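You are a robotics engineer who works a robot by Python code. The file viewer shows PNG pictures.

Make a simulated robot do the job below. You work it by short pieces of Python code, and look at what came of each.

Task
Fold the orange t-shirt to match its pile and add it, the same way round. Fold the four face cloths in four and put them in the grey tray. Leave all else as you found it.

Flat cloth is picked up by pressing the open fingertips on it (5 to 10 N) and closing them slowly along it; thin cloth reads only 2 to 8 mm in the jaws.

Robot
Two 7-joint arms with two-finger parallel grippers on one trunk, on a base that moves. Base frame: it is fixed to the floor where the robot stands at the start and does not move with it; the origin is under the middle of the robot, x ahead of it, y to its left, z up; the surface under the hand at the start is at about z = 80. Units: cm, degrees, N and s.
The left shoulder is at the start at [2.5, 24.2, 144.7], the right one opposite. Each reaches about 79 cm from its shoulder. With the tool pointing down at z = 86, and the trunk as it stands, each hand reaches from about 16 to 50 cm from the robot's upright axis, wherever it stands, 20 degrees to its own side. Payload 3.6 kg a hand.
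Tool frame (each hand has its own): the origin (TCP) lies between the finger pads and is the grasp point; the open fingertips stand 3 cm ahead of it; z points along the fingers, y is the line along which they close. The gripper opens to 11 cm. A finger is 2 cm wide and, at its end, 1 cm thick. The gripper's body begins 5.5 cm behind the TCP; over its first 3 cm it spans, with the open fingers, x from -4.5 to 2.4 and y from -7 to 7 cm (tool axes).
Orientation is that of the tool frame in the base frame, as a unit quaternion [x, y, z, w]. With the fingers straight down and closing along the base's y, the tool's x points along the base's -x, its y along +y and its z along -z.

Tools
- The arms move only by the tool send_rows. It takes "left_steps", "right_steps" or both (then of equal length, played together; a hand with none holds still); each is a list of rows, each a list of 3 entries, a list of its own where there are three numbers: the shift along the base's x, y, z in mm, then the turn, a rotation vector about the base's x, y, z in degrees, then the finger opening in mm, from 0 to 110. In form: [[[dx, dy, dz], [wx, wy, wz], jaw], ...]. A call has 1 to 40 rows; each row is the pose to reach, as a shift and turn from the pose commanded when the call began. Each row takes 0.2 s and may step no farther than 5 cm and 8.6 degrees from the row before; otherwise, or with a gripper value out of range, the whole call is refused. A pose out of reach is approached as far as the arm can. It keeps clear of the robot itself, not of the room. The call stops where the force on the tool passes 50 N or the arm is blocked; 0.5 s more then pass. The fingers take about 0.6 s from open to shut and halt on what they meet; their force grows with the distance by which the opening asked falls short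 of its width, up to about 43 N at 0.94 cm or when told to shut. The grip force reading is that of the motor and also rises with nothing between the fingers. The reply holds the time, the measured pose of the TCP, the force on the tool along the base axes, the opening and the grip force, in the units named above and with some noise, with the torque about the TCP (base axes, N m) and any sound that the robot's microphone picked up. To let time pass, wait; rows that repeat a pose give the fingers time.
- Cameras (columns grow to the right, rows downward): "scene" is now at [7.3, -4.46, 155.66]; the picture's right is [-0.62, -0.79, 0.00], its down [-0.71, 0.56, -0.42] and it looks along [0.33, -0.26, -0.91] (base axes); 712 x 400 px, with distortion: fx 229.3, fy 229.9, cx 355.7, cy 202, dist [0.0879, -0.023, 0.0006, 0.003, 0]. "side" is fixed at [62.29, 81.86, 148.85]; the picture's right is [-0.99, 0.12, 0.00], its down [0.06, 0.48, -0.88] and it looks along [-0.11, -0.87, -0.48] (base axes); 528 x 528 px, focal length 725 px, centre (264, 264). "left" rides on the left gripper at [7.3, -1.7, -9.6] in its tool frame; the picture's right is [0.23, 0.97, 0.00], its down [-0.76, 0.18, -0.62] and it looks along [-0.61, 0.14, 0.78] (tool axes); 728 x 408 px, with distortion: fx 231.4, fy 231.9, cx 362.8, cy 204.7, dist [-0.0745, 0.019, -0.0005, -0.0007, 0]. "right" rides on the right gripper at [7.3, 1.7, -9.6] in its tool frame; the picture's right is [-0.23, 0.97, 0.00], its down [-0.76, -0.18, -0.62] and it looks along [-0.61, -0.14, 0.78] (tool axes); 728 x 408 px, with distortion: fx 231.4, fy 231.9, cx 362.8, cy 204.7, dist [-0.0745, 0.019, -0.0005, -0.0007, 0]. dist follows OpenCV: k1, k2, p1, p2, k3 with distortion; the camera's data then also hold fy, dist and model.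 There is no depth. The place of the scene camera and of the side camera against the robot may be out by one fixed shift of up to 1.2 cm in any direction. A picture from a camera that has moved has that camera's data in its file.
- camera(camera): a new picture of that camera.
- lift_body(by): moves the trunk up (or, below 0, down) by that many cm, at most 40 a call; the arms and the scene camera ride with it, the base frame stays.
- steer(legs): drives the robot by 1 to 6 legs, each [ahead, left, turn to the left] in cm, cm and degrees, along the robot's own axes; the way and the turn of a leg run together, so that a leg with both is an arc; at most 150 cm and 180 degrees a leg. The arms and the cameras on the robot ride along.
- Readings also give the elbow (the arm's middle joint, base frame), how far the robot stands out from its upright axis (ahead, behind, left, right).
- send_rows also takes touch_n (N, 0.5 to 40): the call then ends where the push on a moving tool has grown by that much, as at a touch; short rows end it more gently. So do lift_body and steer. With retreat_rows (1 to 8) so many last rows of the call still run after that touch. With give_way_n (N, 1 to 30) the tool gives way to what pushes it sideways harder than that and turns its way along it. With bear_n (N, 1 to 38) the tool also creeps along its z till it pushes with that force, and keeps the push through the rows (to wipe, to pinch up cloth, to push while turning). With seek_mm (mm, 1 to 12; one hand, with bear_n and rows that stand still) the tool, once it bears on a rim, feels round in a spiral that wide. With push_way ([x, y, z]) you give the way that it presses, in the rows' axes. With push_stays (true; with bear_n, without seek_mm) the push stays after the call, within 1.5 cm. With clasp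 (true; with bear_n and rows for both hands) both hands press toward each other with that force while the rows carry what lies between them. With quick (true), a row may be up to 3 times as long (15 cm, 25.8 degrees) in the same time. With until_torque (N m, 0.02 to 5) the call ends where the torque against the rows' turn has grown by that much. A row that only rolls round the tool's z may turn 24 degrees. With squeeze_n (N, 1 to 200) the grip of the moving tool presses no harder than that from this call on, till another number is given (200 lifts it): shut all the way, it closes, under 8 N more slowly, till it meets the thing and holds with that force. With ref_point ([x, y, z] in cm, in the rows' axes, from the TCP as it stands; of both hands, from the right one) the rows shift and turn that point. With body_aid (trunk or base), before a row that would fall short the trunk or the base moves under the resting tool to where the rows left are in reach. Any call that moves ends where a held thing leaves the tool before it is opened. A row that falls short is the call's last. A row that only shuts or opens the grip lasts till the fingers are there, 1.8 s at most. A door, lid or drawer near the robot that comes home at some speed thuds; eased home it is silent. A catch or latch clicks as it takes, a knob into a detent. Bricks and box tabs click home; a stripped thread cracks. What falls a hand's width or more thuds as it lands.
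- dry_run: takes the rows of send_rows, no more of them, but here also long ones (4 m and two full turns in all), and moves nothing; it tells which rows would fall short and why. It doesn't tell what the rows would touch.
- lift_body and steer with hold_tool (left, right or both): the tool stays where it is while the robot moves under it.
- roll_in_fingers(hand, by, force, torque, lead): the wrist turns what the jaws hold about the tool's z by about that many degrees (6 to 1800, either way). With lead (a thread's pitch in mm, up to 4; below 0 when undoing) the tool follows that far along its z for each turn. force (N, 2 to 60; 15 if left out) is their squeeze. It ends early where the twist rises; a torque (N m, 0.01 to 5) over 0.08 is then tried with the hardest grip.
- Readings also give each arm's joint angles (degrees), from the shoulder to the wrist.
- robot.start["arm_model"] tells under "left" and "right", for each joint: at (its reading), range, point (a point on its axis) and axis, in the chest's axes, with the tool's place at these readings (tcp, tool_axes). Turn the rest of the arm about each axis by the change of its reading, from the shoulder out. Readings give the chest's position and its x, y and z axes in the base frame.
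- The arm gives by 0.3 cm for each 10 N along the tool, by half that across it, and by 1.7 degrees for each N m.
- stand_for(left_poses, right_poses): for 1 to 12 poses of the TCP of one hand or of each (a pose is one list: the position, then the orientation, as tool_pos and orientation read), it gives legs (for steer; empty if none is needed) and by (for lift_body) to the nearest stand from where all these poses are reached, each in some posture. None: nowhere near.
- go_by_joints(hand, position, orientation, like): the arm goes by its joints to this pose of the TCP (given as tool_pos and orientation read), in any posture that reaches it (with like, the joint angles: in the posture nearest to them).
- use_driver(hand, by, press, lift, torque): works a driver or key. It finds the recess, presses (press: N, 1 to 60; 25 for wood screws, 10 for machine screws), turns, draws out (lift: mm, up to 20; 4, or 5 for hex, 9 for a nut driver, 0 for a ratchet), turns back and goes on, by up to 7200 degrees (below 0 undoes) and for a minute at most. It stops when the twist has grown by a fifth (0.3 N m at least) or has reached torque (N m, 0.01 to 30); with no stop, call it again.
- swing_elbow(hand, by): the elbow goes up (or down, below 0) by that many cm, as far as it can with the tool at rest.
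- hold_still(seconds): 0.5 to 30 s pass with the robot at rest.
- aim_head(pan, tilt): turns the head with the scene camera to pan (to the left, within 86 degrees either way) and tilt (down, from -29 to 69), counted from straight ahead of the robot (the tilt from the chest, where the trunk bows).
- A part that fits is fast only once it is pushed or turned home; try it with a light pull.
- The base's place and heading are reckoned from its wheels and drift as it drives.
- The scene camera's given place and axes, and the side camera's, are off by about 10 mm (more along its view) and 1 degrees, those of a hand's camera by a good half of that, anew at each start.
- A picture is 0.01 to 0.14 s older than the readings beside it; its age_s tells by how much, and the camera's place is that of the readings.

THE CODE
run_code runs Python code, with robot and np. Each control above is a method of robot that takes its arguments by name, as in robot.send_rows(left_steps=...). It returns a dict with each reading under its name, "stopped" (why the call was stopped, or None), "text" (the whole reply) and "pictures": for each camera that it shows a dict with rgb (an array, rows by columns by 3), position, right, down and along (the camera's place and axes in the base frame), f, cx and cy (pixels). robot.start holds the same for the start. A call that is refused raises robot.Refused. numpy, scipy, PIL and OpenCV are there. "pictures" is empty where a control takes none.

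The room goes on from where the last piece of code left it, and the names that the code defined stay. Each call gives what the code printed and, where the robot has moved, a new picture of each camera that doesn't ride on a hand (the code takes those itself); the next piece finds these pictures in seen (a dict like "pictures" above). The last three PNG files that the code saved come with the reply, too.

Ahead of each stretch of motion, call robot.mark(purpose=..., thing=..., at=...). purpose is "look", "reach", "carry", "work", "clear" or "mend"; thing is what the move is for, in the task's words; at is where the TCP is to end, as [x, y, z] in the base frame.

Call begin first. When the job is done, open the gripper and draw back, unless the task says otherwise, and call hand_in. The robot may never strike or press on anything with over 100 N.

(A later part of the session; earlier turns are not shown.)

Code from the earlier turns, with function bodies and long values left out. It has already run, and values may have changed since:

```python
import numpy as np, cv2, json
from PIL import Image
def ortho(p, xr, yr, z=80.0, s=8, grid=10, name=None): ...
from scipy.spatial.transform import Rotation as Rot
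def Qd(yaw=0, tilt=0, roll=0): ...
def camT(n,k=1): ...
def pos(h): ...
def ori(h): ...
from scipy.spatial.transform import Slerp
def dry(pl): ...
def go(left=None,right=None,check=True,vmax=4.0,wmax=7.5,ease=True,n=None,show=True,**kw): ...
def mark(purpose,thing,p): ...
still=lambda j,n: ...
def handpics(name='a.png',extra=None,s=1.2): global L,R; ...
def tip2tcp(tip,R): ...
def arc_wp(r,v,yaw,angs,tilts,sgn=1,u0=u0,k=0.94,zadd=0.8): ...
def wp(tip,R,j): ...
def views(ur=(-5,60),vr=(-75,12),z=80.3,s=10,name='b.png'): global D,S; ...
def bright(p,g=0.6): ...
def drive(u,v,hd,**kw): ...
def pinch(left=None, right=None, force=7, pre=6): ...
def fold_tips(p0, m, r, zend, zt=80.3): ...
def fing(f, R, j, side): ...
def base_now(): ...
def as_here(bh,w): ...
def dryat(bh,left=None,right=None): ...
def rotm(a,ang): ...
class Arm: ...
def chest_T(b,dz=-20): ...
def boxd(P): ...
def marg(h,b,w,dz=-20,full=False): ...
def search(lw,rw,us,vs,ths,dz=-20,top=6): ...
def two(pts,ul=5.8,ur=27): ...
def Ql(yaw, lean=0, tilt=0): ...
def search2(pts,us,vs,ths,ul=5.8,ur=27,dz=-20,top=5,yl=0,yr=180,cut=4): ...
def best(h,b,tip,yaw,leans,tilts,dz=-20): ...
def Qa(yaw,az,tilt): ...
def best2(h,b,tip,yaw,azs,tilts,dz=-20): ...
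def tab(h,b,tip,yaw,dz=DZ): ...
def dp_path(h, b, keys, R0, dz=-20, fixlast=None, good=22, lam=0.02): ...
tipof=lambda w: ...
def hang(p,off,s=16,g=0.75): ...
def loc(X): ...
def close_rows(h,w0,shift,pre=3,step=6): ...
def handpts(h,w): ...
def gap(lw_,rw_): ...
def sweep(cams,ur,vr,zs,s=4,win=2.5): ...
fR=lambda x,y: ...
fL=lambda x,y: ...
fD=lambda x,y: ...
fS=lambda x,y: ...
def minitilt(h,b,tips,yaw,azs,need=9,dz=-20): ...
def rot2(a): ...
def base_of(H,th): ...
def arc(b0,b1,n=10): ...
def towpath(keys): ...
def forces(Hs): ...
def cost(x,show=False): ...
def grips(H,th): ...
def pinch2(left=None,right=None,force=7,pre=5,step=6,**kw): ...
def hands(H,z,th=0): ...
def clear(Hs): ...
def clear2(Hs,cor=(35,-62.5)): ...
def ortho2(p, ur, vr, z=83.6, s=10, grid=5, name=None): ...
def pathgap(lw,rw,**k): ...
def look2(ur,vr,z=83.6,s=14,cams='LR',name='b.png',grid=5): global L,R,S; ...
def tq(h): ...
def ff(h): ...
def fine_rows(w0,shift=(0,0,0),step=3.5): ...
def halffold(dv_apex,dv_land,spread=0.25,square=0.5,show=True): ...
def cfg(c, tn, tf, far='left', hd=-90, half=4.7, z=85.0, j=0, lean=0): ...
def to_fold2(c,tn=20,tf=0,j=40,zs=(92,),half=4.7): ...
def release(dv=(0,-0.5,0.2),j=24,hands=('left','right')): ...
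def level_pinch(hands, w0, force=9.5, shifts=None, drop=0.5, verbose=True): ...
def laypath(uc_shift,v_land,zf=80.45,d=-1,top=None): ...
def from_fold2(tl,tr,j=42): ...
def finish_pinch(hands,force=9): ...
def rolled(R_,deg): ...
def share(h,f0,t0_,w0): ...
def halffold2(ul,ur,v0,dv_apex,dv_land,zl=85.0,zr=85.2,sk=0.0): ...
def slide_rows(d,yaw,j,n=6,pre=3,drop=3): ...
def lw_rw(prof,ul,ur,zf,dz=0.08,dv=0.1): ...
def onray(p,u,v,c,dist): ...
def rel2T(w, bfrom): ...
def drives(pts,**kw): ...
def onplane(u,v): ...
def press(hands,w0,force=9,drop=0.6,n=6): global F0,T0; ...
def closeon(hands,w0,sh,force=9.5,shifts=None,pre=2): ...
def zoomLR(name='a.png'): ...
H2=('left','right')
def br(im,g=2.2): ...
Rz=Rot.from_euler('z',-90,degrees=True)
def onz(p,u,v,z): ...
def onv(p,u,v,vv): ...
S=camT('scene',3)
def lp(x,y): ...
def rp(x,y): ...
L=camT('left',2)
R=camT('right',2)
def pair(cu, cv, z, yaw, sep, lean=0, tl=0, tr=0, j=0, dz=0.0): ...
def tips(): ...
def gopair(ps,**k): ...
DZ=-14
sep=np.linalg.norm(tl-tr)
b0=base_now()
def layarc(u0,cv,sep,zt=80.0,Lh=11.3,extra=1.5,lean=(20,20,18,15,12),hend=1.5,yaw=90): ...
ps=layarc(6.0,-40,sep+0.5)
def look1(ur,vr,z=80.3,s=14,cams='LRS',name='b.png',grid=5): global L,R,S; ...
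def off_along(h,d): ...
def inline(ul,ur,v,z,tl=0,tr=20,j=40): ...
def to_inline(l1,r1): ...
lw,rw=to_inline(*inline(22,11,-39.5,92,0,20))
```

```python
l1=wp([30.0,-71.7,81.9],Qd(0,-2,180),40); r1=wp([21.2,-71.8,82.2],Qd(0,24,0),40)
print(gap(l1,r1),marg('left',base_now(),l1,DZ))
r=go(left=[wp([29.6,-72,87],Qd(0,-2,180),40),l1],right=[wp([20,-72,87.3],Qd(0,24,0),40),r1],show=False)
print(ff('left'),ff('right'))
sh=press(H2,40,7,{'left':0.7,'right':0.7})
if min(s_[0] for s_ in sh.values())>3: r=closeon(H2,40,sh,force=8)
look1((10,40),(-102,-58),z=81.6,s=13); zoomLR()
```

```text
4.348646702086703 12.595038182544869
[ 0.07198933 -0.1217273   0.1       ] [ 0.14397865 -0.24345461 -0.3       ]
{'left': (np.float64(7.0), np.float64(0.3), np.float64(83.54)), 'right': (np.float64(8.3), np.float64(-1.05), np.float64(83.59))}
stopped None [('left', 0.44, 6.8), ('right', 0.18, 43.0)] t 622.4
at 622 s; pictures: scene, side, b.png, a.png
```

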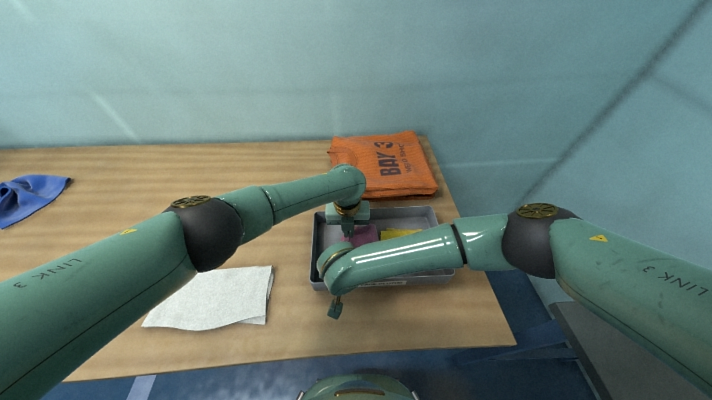

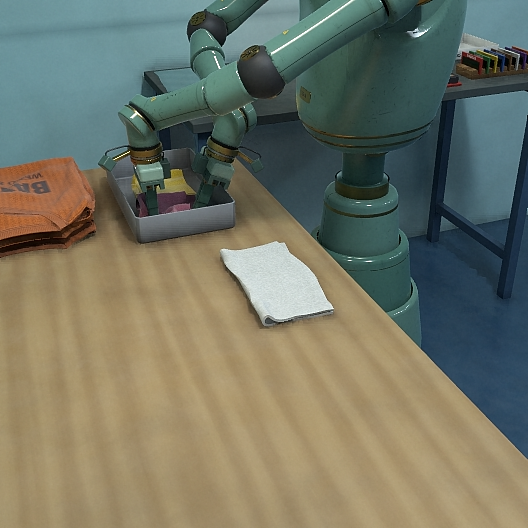

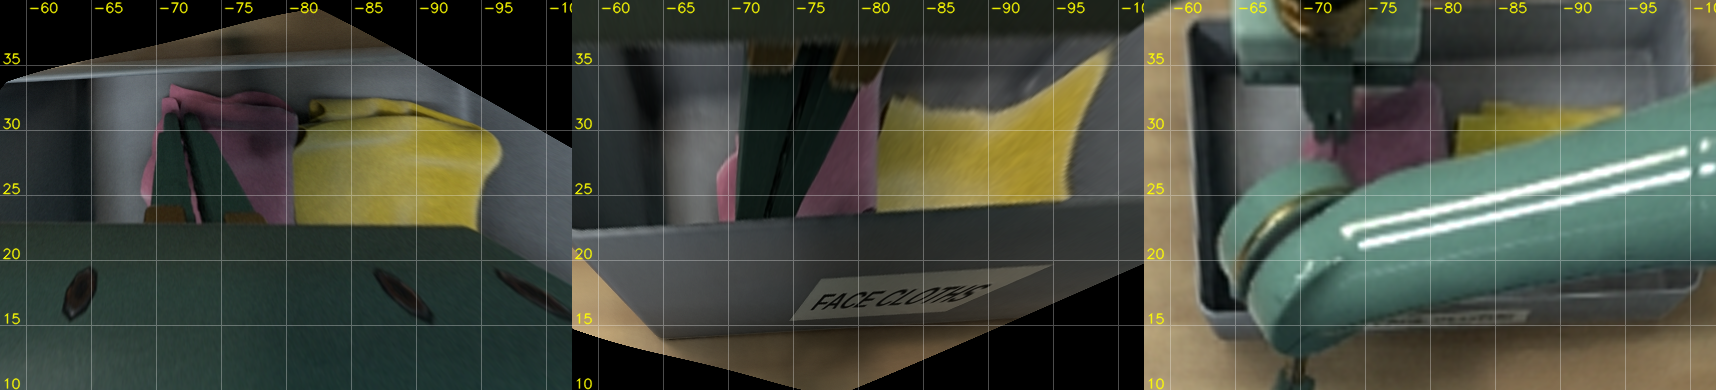

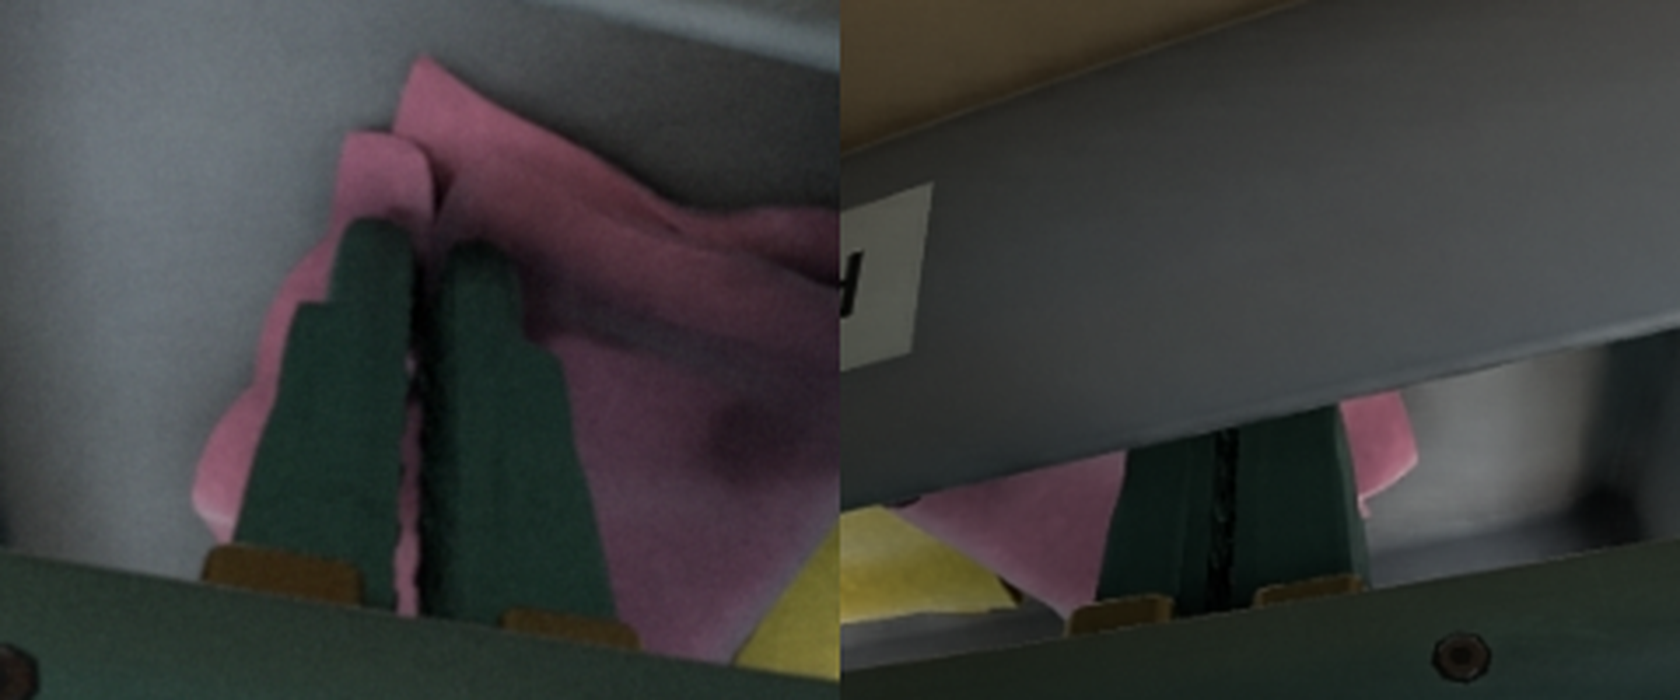

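```python
pl_,pr_=pos('left'),pos('right')
mark('mend','pink lens cloth',pl_+[-2,-6,28])
ds=[np.array(d) for d in([0,-0.5,4],[0,-4,12],[-1,-5,21],[-2,-5,28])]
r=go(left=[(pl_+d,ori('left'),0) for d in ds],right=[(pr_+d,ori('right'),0) for d in ds],vmax=2.6)
D=camT('side',2); Image.fromarray(D['rgb'][0:260,60:300]).resize((960,1040),Image.LANCZOS).save('b.png'); handpics()
```

```text
t 626.3 stopped None
  left T [ 28.17 -76.73 111.21] F [0.0, -0.1, -0.2] w 0.41 g 5.6 elb [ 16.2 -50.7 128.6] q [88.6, 3.9, -84.4, 74.3, 124.7, -116.2, -71.1]
  right T [ 18.01 -76.95 111.18] F [0.5, -0.3, -0.4] w 0.18 g 43.5 elb [  15.6 -105.2  131.3] q [94.5, 17.9, -95.9, 124.4, 101.6, -112.5, 144.1]
  base [22.69, -70.95, 14.5] [-19.4 -74.4] chest [24.97, -70.19, 131.06] [0.9668, 0.2484, -0.0599] out [58.0, 32.0, 30.0, 37.0]
   {"left joints allow a turn about the tool's z of": [120.0, -280.0], "right joints allow a turn about the tool's z of": [30.0, -330.0]}
at 628 s; pictures: scene, side, b.png, a.png
```

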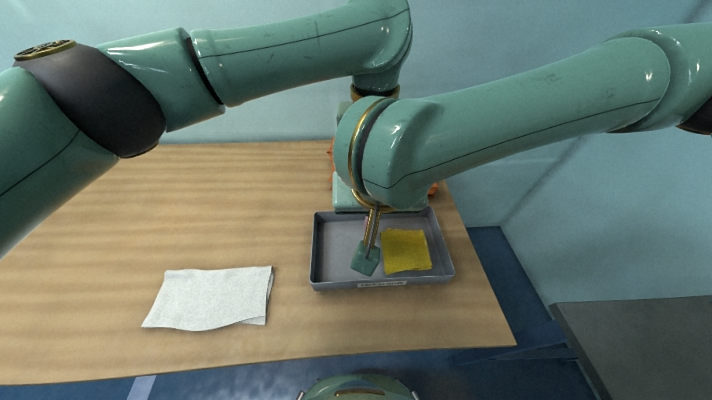

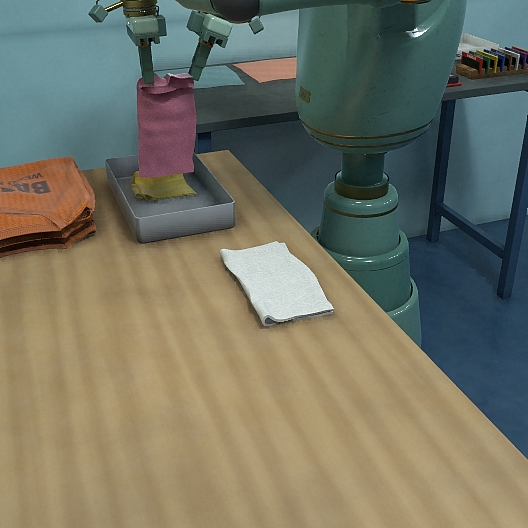

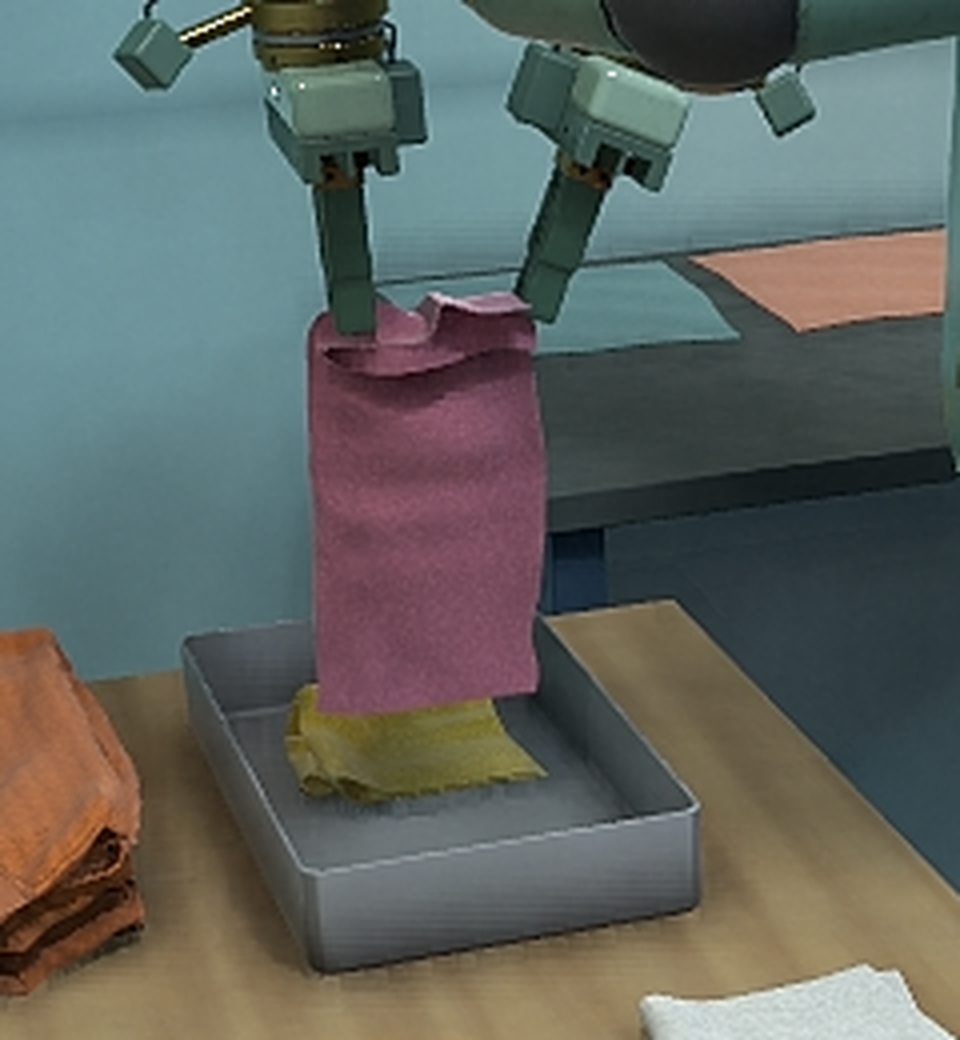

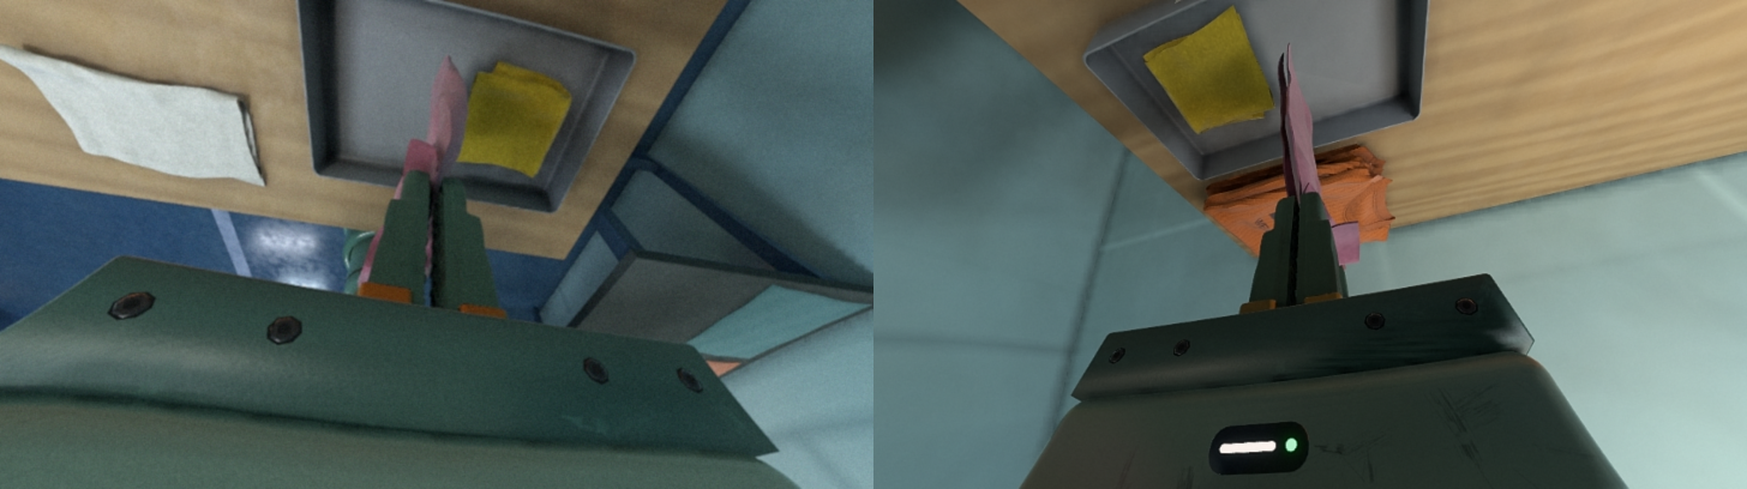

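```python
mark('mend','pink lens cloth',[-46,-143,111])
r=drives([(-27,-86,-45),(-35,-96,-90)])
look2((-58,-10),(-160,-112),z=85,s=12,cams='LRS'); print(tips())
```

```text
[[ -2.7 -14.  -45.1]
 [  6.3 -11.5 -45. ]]
t 632.8 stopped None
  left T [ -38.43 -142.56  111.19] F [-0.4, -0.1, -0.4] w 0.41 g 5.2 elb [ -12.1 -131.1  128.6] q [88.6, 3.9, -84.4, 74.3, 124.7, -116.2, -71.1]
  right T [ -38.35 -132.46  111.11] F [-0.3, -0.4, -0.6] w 0.18 g 42.8 elb [ -66.5 -129.4  131.2] q [94.4, 17.8, -95.9, 124.2, 101.4, -112.5, 143.9]
  base [13.1, -95.36, -76.4] [-34.7 -95.6] chest [13.33, -97.23, 131.04] [0.2296, -0.9714, -0.0599] out [58.0, 30.0, 30.0, 37.0]
(array([ -38.41858317, -142.44625465,  108.19204123]), array([ -38.38430694, -133.68403959,  108.37225726]))
at 634 s; pictures: scene, side, b.png
```

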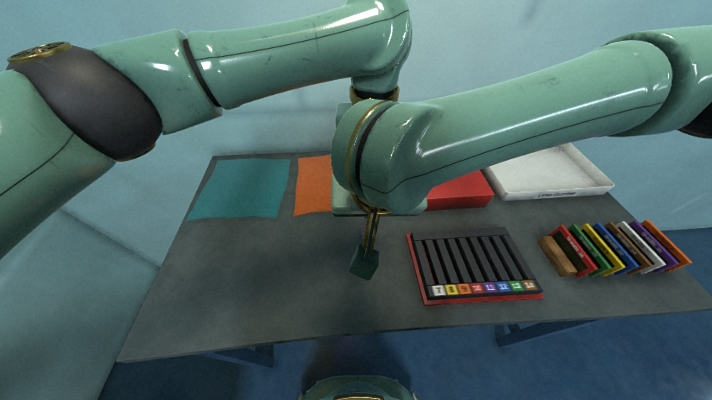

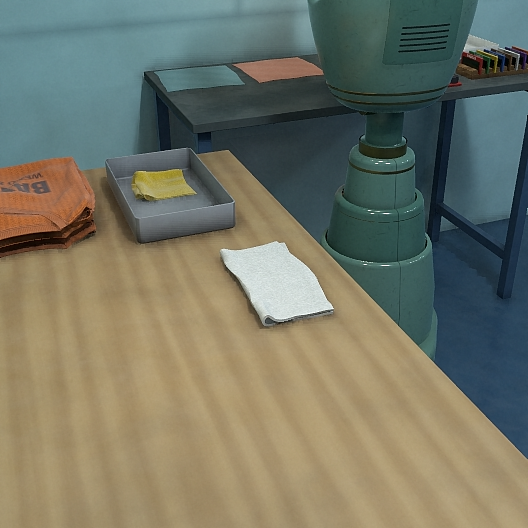

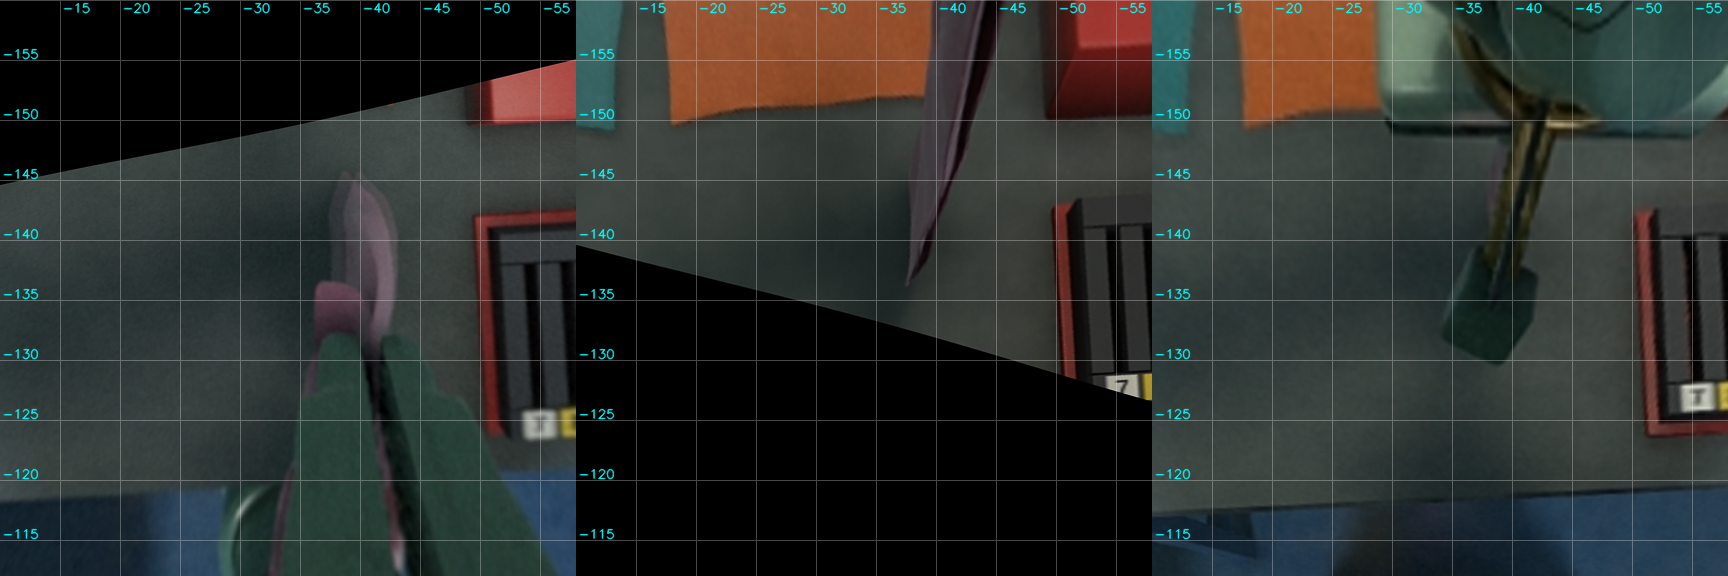

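```python
def laystrip(u0,u1,vl,vr,zt=85.0,Lh=21.0):
    T=u1-u0; prof=[(0,Lh+1.0),(0.17*T,Lh*0.95),(0.4*T,Lh*0.78),(0.63*T,Lh*0.54),(0.84*T,Lh*0.27),(T,1.6)]
    Rl_,Rr_=Rz*Qd(0,-2,180),Rz*Qd(0,24,0)
    return [wp([u0+a,vl,zt+h],Rl_,0) for a,h in prof],[wp([u0+a,vr,zt+h+0.2],Rr_,0) for a,h in prof]
lw,rw=laystrip(-43,-20.5,-142.4,-133.6)
b0=base_now(); print([(round(marg('left',b0,a,DZ)),round(marg('right',b0,c,DZ))) for a,c in zip(lw,rw)])
r=go(left=lw,right=rw,vmax=3.0)
look2((-50,-12),(-152,-122),z=85.3,s=15,cams='LRS'); handpics()
```

```text
[(18, 12), (25, 17), (34, 27), (42, 25), (48, 17), (45, 9)]
t 636.9 stopped None
  left T [ -20.42 -142.45   89.63] F [-0.1, 0.0, 0.3] w 0.41 g 5.5 elb [   0.8 -124.9  116.3] q [62.0, 28.0, -83.5, 80.6, 93.7, -93.8, -97.3]
  right T [ -20.42 -132.29   89.57] F [-0.6, -0.4, -0.5] w 0.18 g 43.4 elb [ -47.9 -124.   115.8] q [63.7, -16.8, -107.1, 71.0, 68.0, -93.0, 128.1]
  base [13.11, -95.35, -76.4] [-34.7 -95.6] chest [13.39, -97.21, 131.1] [0.23, -0.9714, -0.0597] out [58.0, 30.0, 43.0, 31.0]
   {"left joints allow a turn about the tool's z of": [70.0, -270.0], "right joints allow a turn about the tool's z of": [50.0, -300.0]}
at 637 s; pictures: scene, side, b.png, a.png
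```

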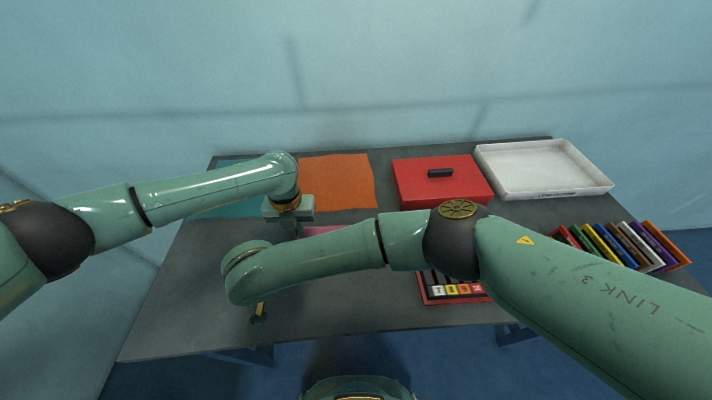

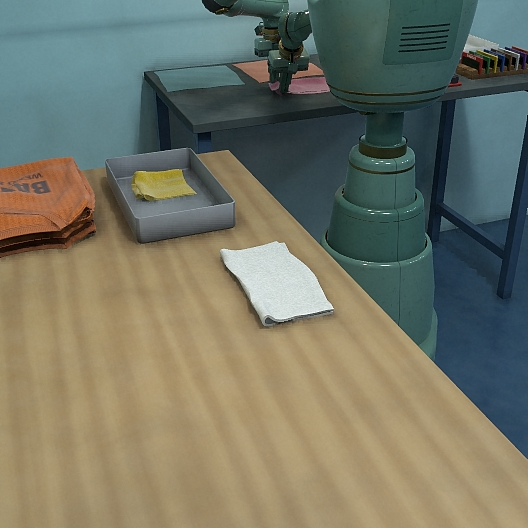

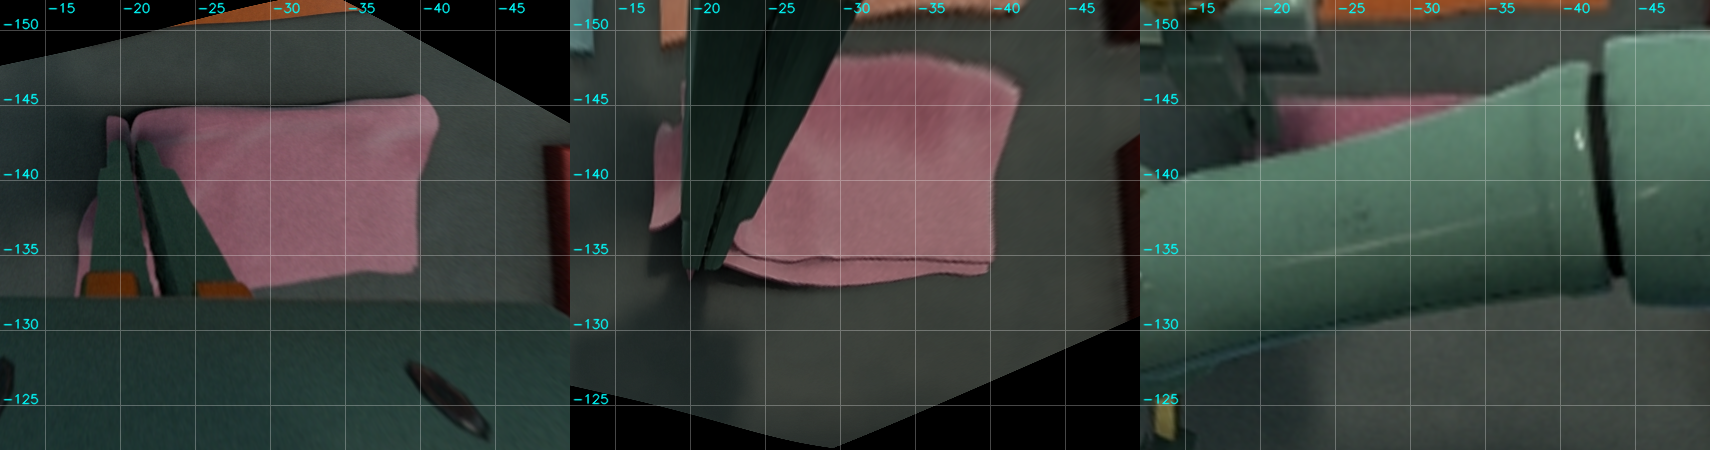

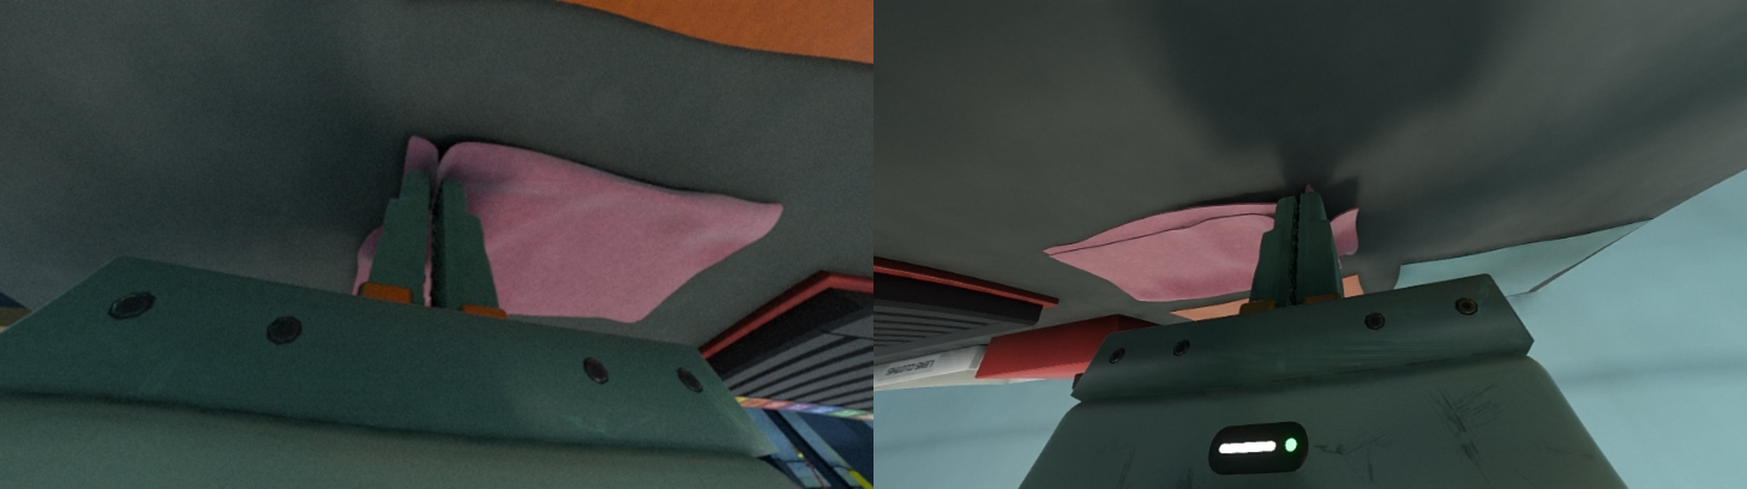

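```python
r=go(left=[(pos('left')+[1.0,0,0.1],ori('left'),30)],right=[(pos('right')+[1.0,0,0.1],ori('right'),30)],n=3,ease=False,show=False)
def to_side(l1,r1,sl=(2,-1,2),sr=(-2,2,2)):
    pl_,pr_=pos('left'),pos('right')
    lw=[(off_along('left',3.5),ori('left'),32),(0.5*(pl_+l1[0])+np.array(sl),Slerp([0,1],Rot.concatenate([ori('left'),l1[1]]))(0.5),36),l1]
    rw=[(off_along('right',3.5),ori('right'),32),(0.5*(pr_+r1[0])+np.array(sr),Slerp([0,1],Rot.concatenate([ori('right'),r1[1]]))(0.5),36),r1]
    return lw,rw
lw,rw=to_side(wp([-17.5,-137.3,91],Qd(180),38),wp([-38.3,-137.4,91],Qd(0),38),(2,-1,3),(-2,2,3))
print(pathgap(lw,rw))
r=go(left=lw,right=rw)
look2((-46,-10),(-152,-124),z=85.3,s=16,cams='LRS'); handpics()
```

```text
5.2
t 641.7 stopped None
  left T [ -17.51 -137.29   93.98] F [-0.7, -0.7, -0.3] w 3.61 g 0.1 elb [   6.8 -123.2  119.6] q [66.8, 40.6, -88.6, 102.9, 95.2, -94.9, 4.0]
  right T [ -38.33 -137.49   93.96] F [-0.2, -0.3, -0.4] w 3.89 g 0.0 elb [ -64.5 -128.2  121. ] q [75.6, 14.3, -99.9, 87.9, 99.5, -89.9, 12.8]
  base [13.12, -95.35, -76.4] [-34.7 -95.6] chest [13.38, -97.22, 131.05] [0.2299, -0.9714, -0.0599] out [48.0, 30.0, 49.0, 35.0]
   {"left joints allow a turn about the tool's z of": [170.0, -170.0], "right joints allow a turn about the tool's z of": [160.0, -180.0]}
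at 642 s; pictures: scene, side, b.png, a.png
```

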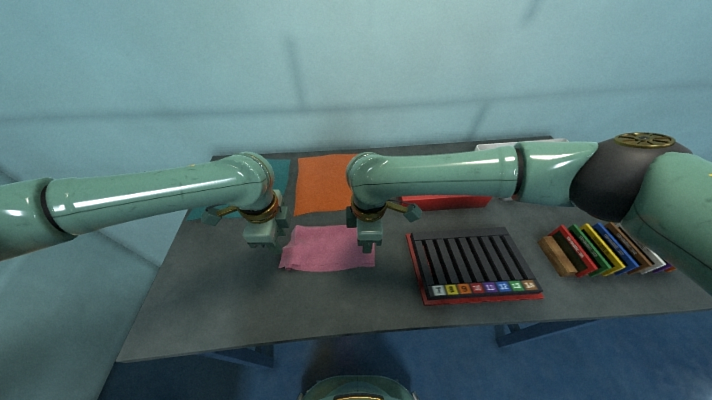

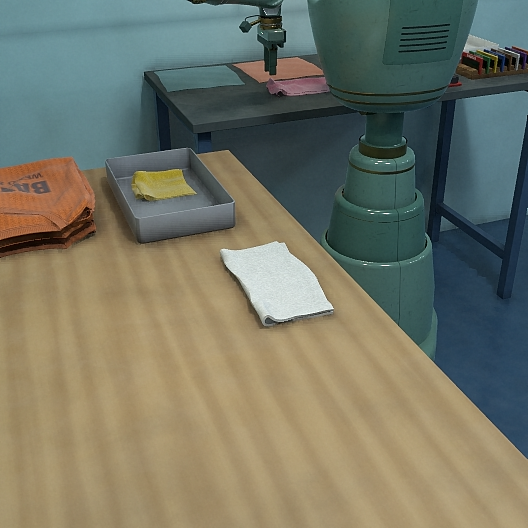

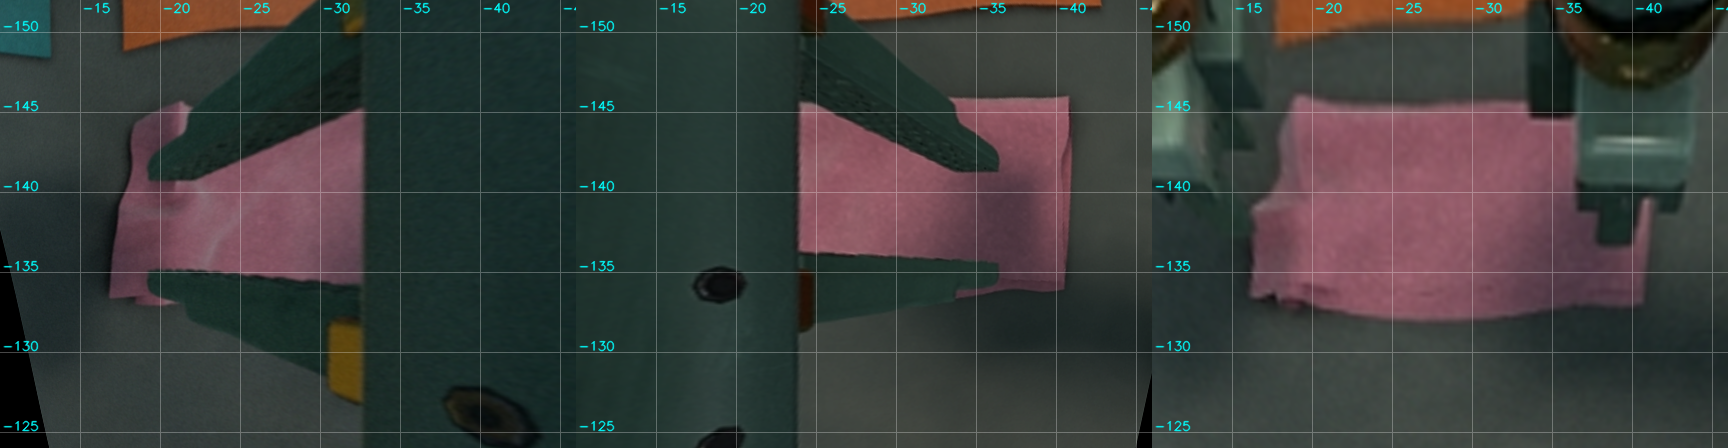

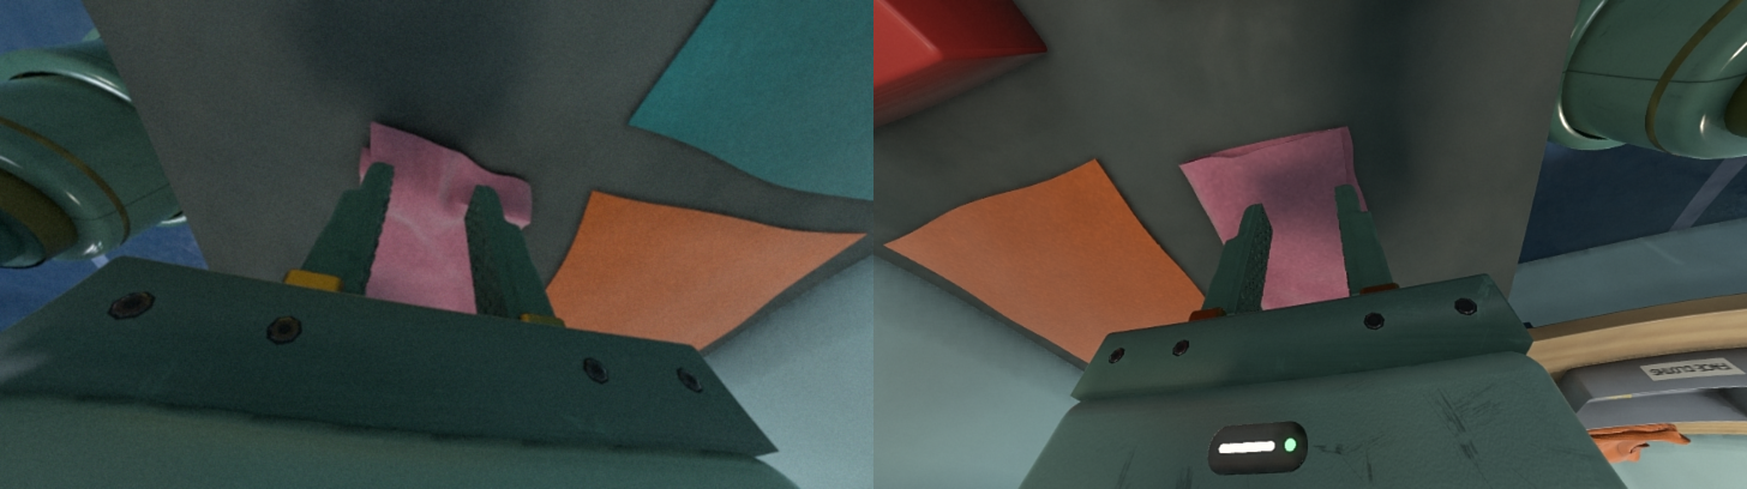

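```python
r=go(left=[wp([-18.2,-136.5,86.0],rolled(Qd(180),-0.3),38)],right=[wp([-38.6,-137.5,86.0],Qd(0),38)],show=False)
sh=press(H2,38,7,{'left':0.8,'right':0.65})
if min(s_[0] for s_ in sh.values())>3: r=closeon(H2,38,sh,force=8)
look2((-46,-10),(-152,-124),z=85.3,s=16,cams='LRS'); zoomLR()
```

```text
{'left': (np.float64(7.3), np.float64(-0.19), np.float64(88.1)), 'right': (np.float64(8.5), np.float64(0.23), np.float64(88.33))}
stopped None [('left', 0.23, 38.0), ('right', 0.28, 11.8)] t 653.5
at 654 s; pictures: scene, side, b.png, a.png
```

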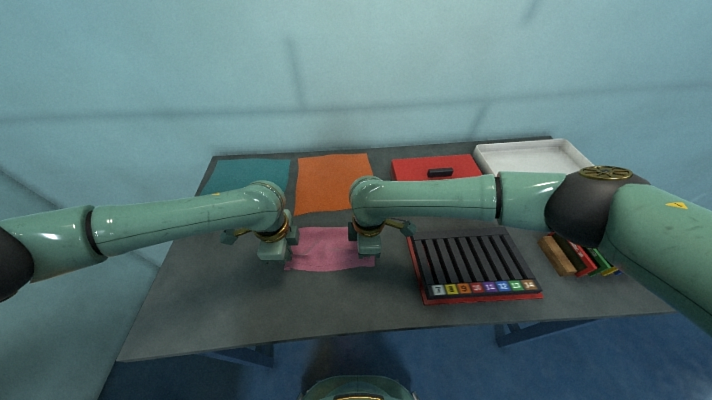

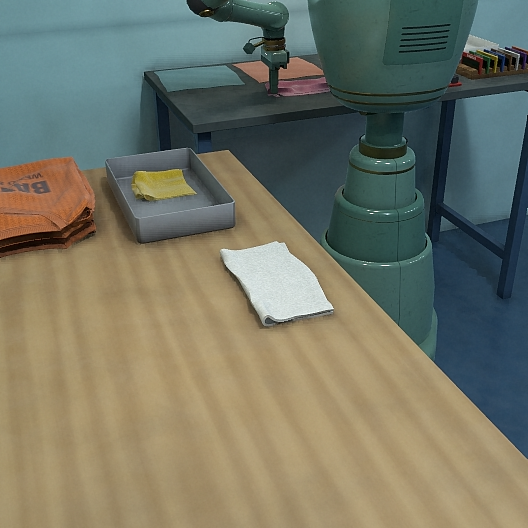

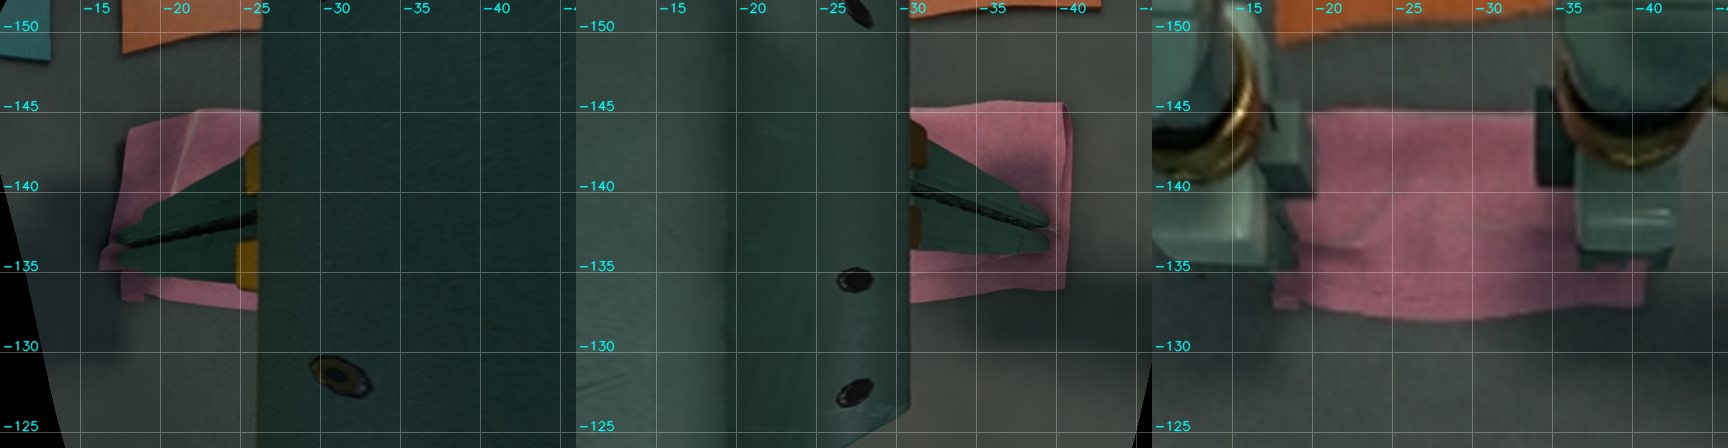

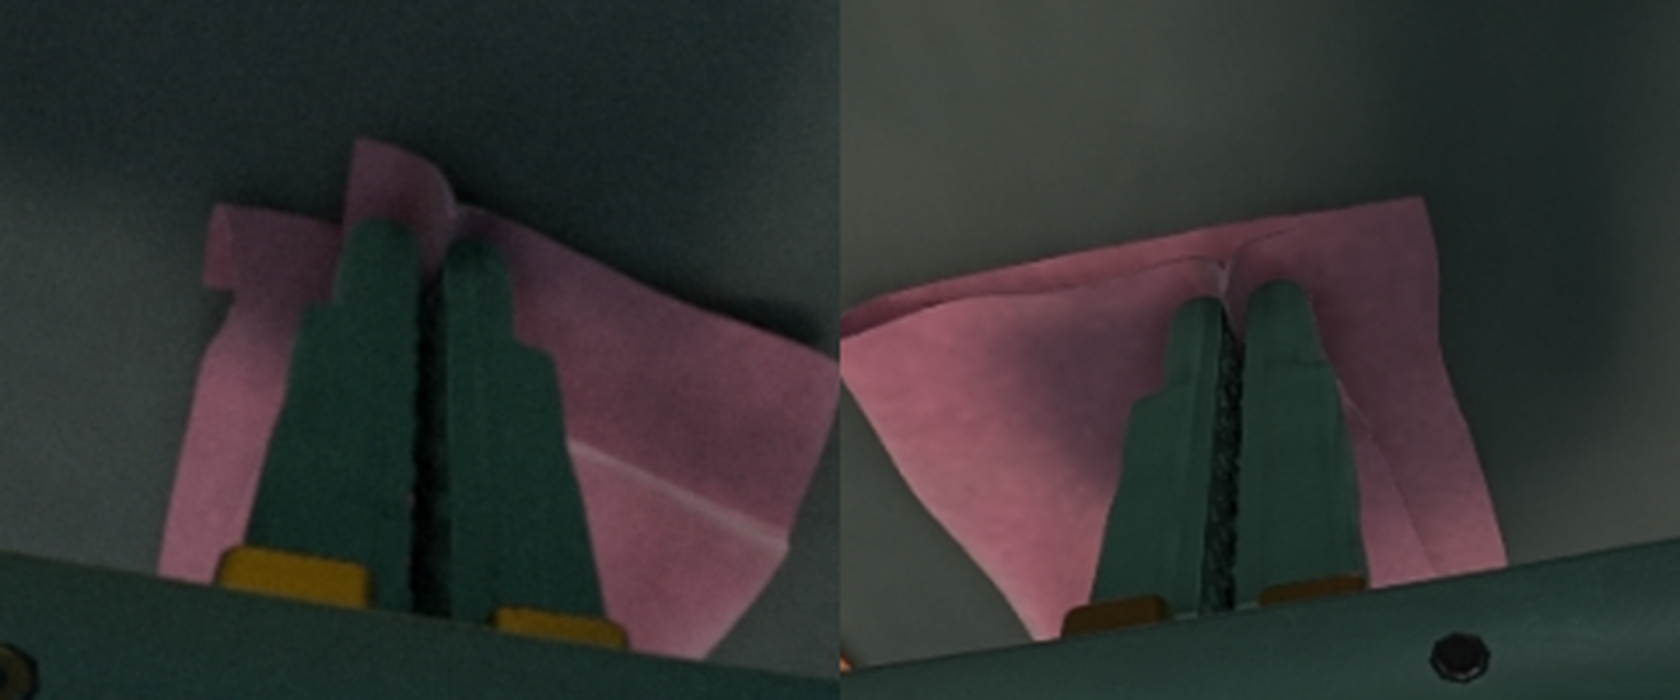

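```python
def unfold2(cu,vtail,sep,zt=85.0,Lh=20.6):
    tl,tr=tips(); c=0.5*(tl+tr); s0=np.linalg.norm(tl-tr)
    up=[pair(c[0],c[1]-1,zt+6,0,s0,0,dz=0.2),pair(0.5*(c[0]+cu),c[1]-4,zt+15,0,0.5*(s0+sep),-6,dz=0.2),pair(cu,vtail+1.5,zt+Lh+3.2,0,sep,-15,dz=0.2)]
    T=Lh+0.8; v0=vtail-1.0
    prof=[(0,Lh+1.0,-15),(0.17*T,Lh*0.95,-15),(0.4*T,Lh*0.78,-12),(0.63*T,Lh*0.54,-8),(0.84*T,Lh*0.27,-4),(T,1.3,0)]
    return up,[pair(cu,v0+a,zt+h,0,sep,l,dz=0.2) for a,h,l in prof]
up,dn=unfold2(-31.2,-147.4,21.2)
print([(round(marg('left',b0,p[0],DZ)),round(marg('right',b0,p[1],DZ))) for p in up+dn])
r=gopair(up,vmax=3.0)
D=camT('side',2); Image.fromarray(D['rgb'][0:130,220:380]).resize((960,780),Image.LANCZOS).save('b.png'); handpics()
```

```text
[(41, 39), (36, 43), (38, 46), (45, 44), (36, 44), (29, 36), (25, 32), (24, 32), (26, 34)]
t 656.2 stopped None
  left T [ -20.6  -145.19  111.34] F [-1.0, -0.9, -0.8] w 0.23 g 38.4 elb [   4.9 -126.9  128.2] q [86.8, 36.5, -83.6, 104.0, 105.5, -107.0, 12.1]
  right T [ -41.82 -145.16  111.51] F [0.2, -0.1, -0.3] w 0.28 g 11.8 elb [ -68.4 -129.   131.3] q [94.5, 21.4, -93.1, 95.2, 107.2, -100.0, 14.6]
  base [13.12, -95.35, -76.4] [-34.7 -95.6] chest [13.38, -97.22, 131.02] [0.23, -0.9713, -0.06] out [54.0, 30.0, 47.0, 39.0]
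   {"left joints allow a turn about the tool's z of": [190.0, -160.0], "right joints allow a turn about the tool's z of": [180.0, -190.0]}
at 660 s; pictures: scene, side, b.png, a.png
```

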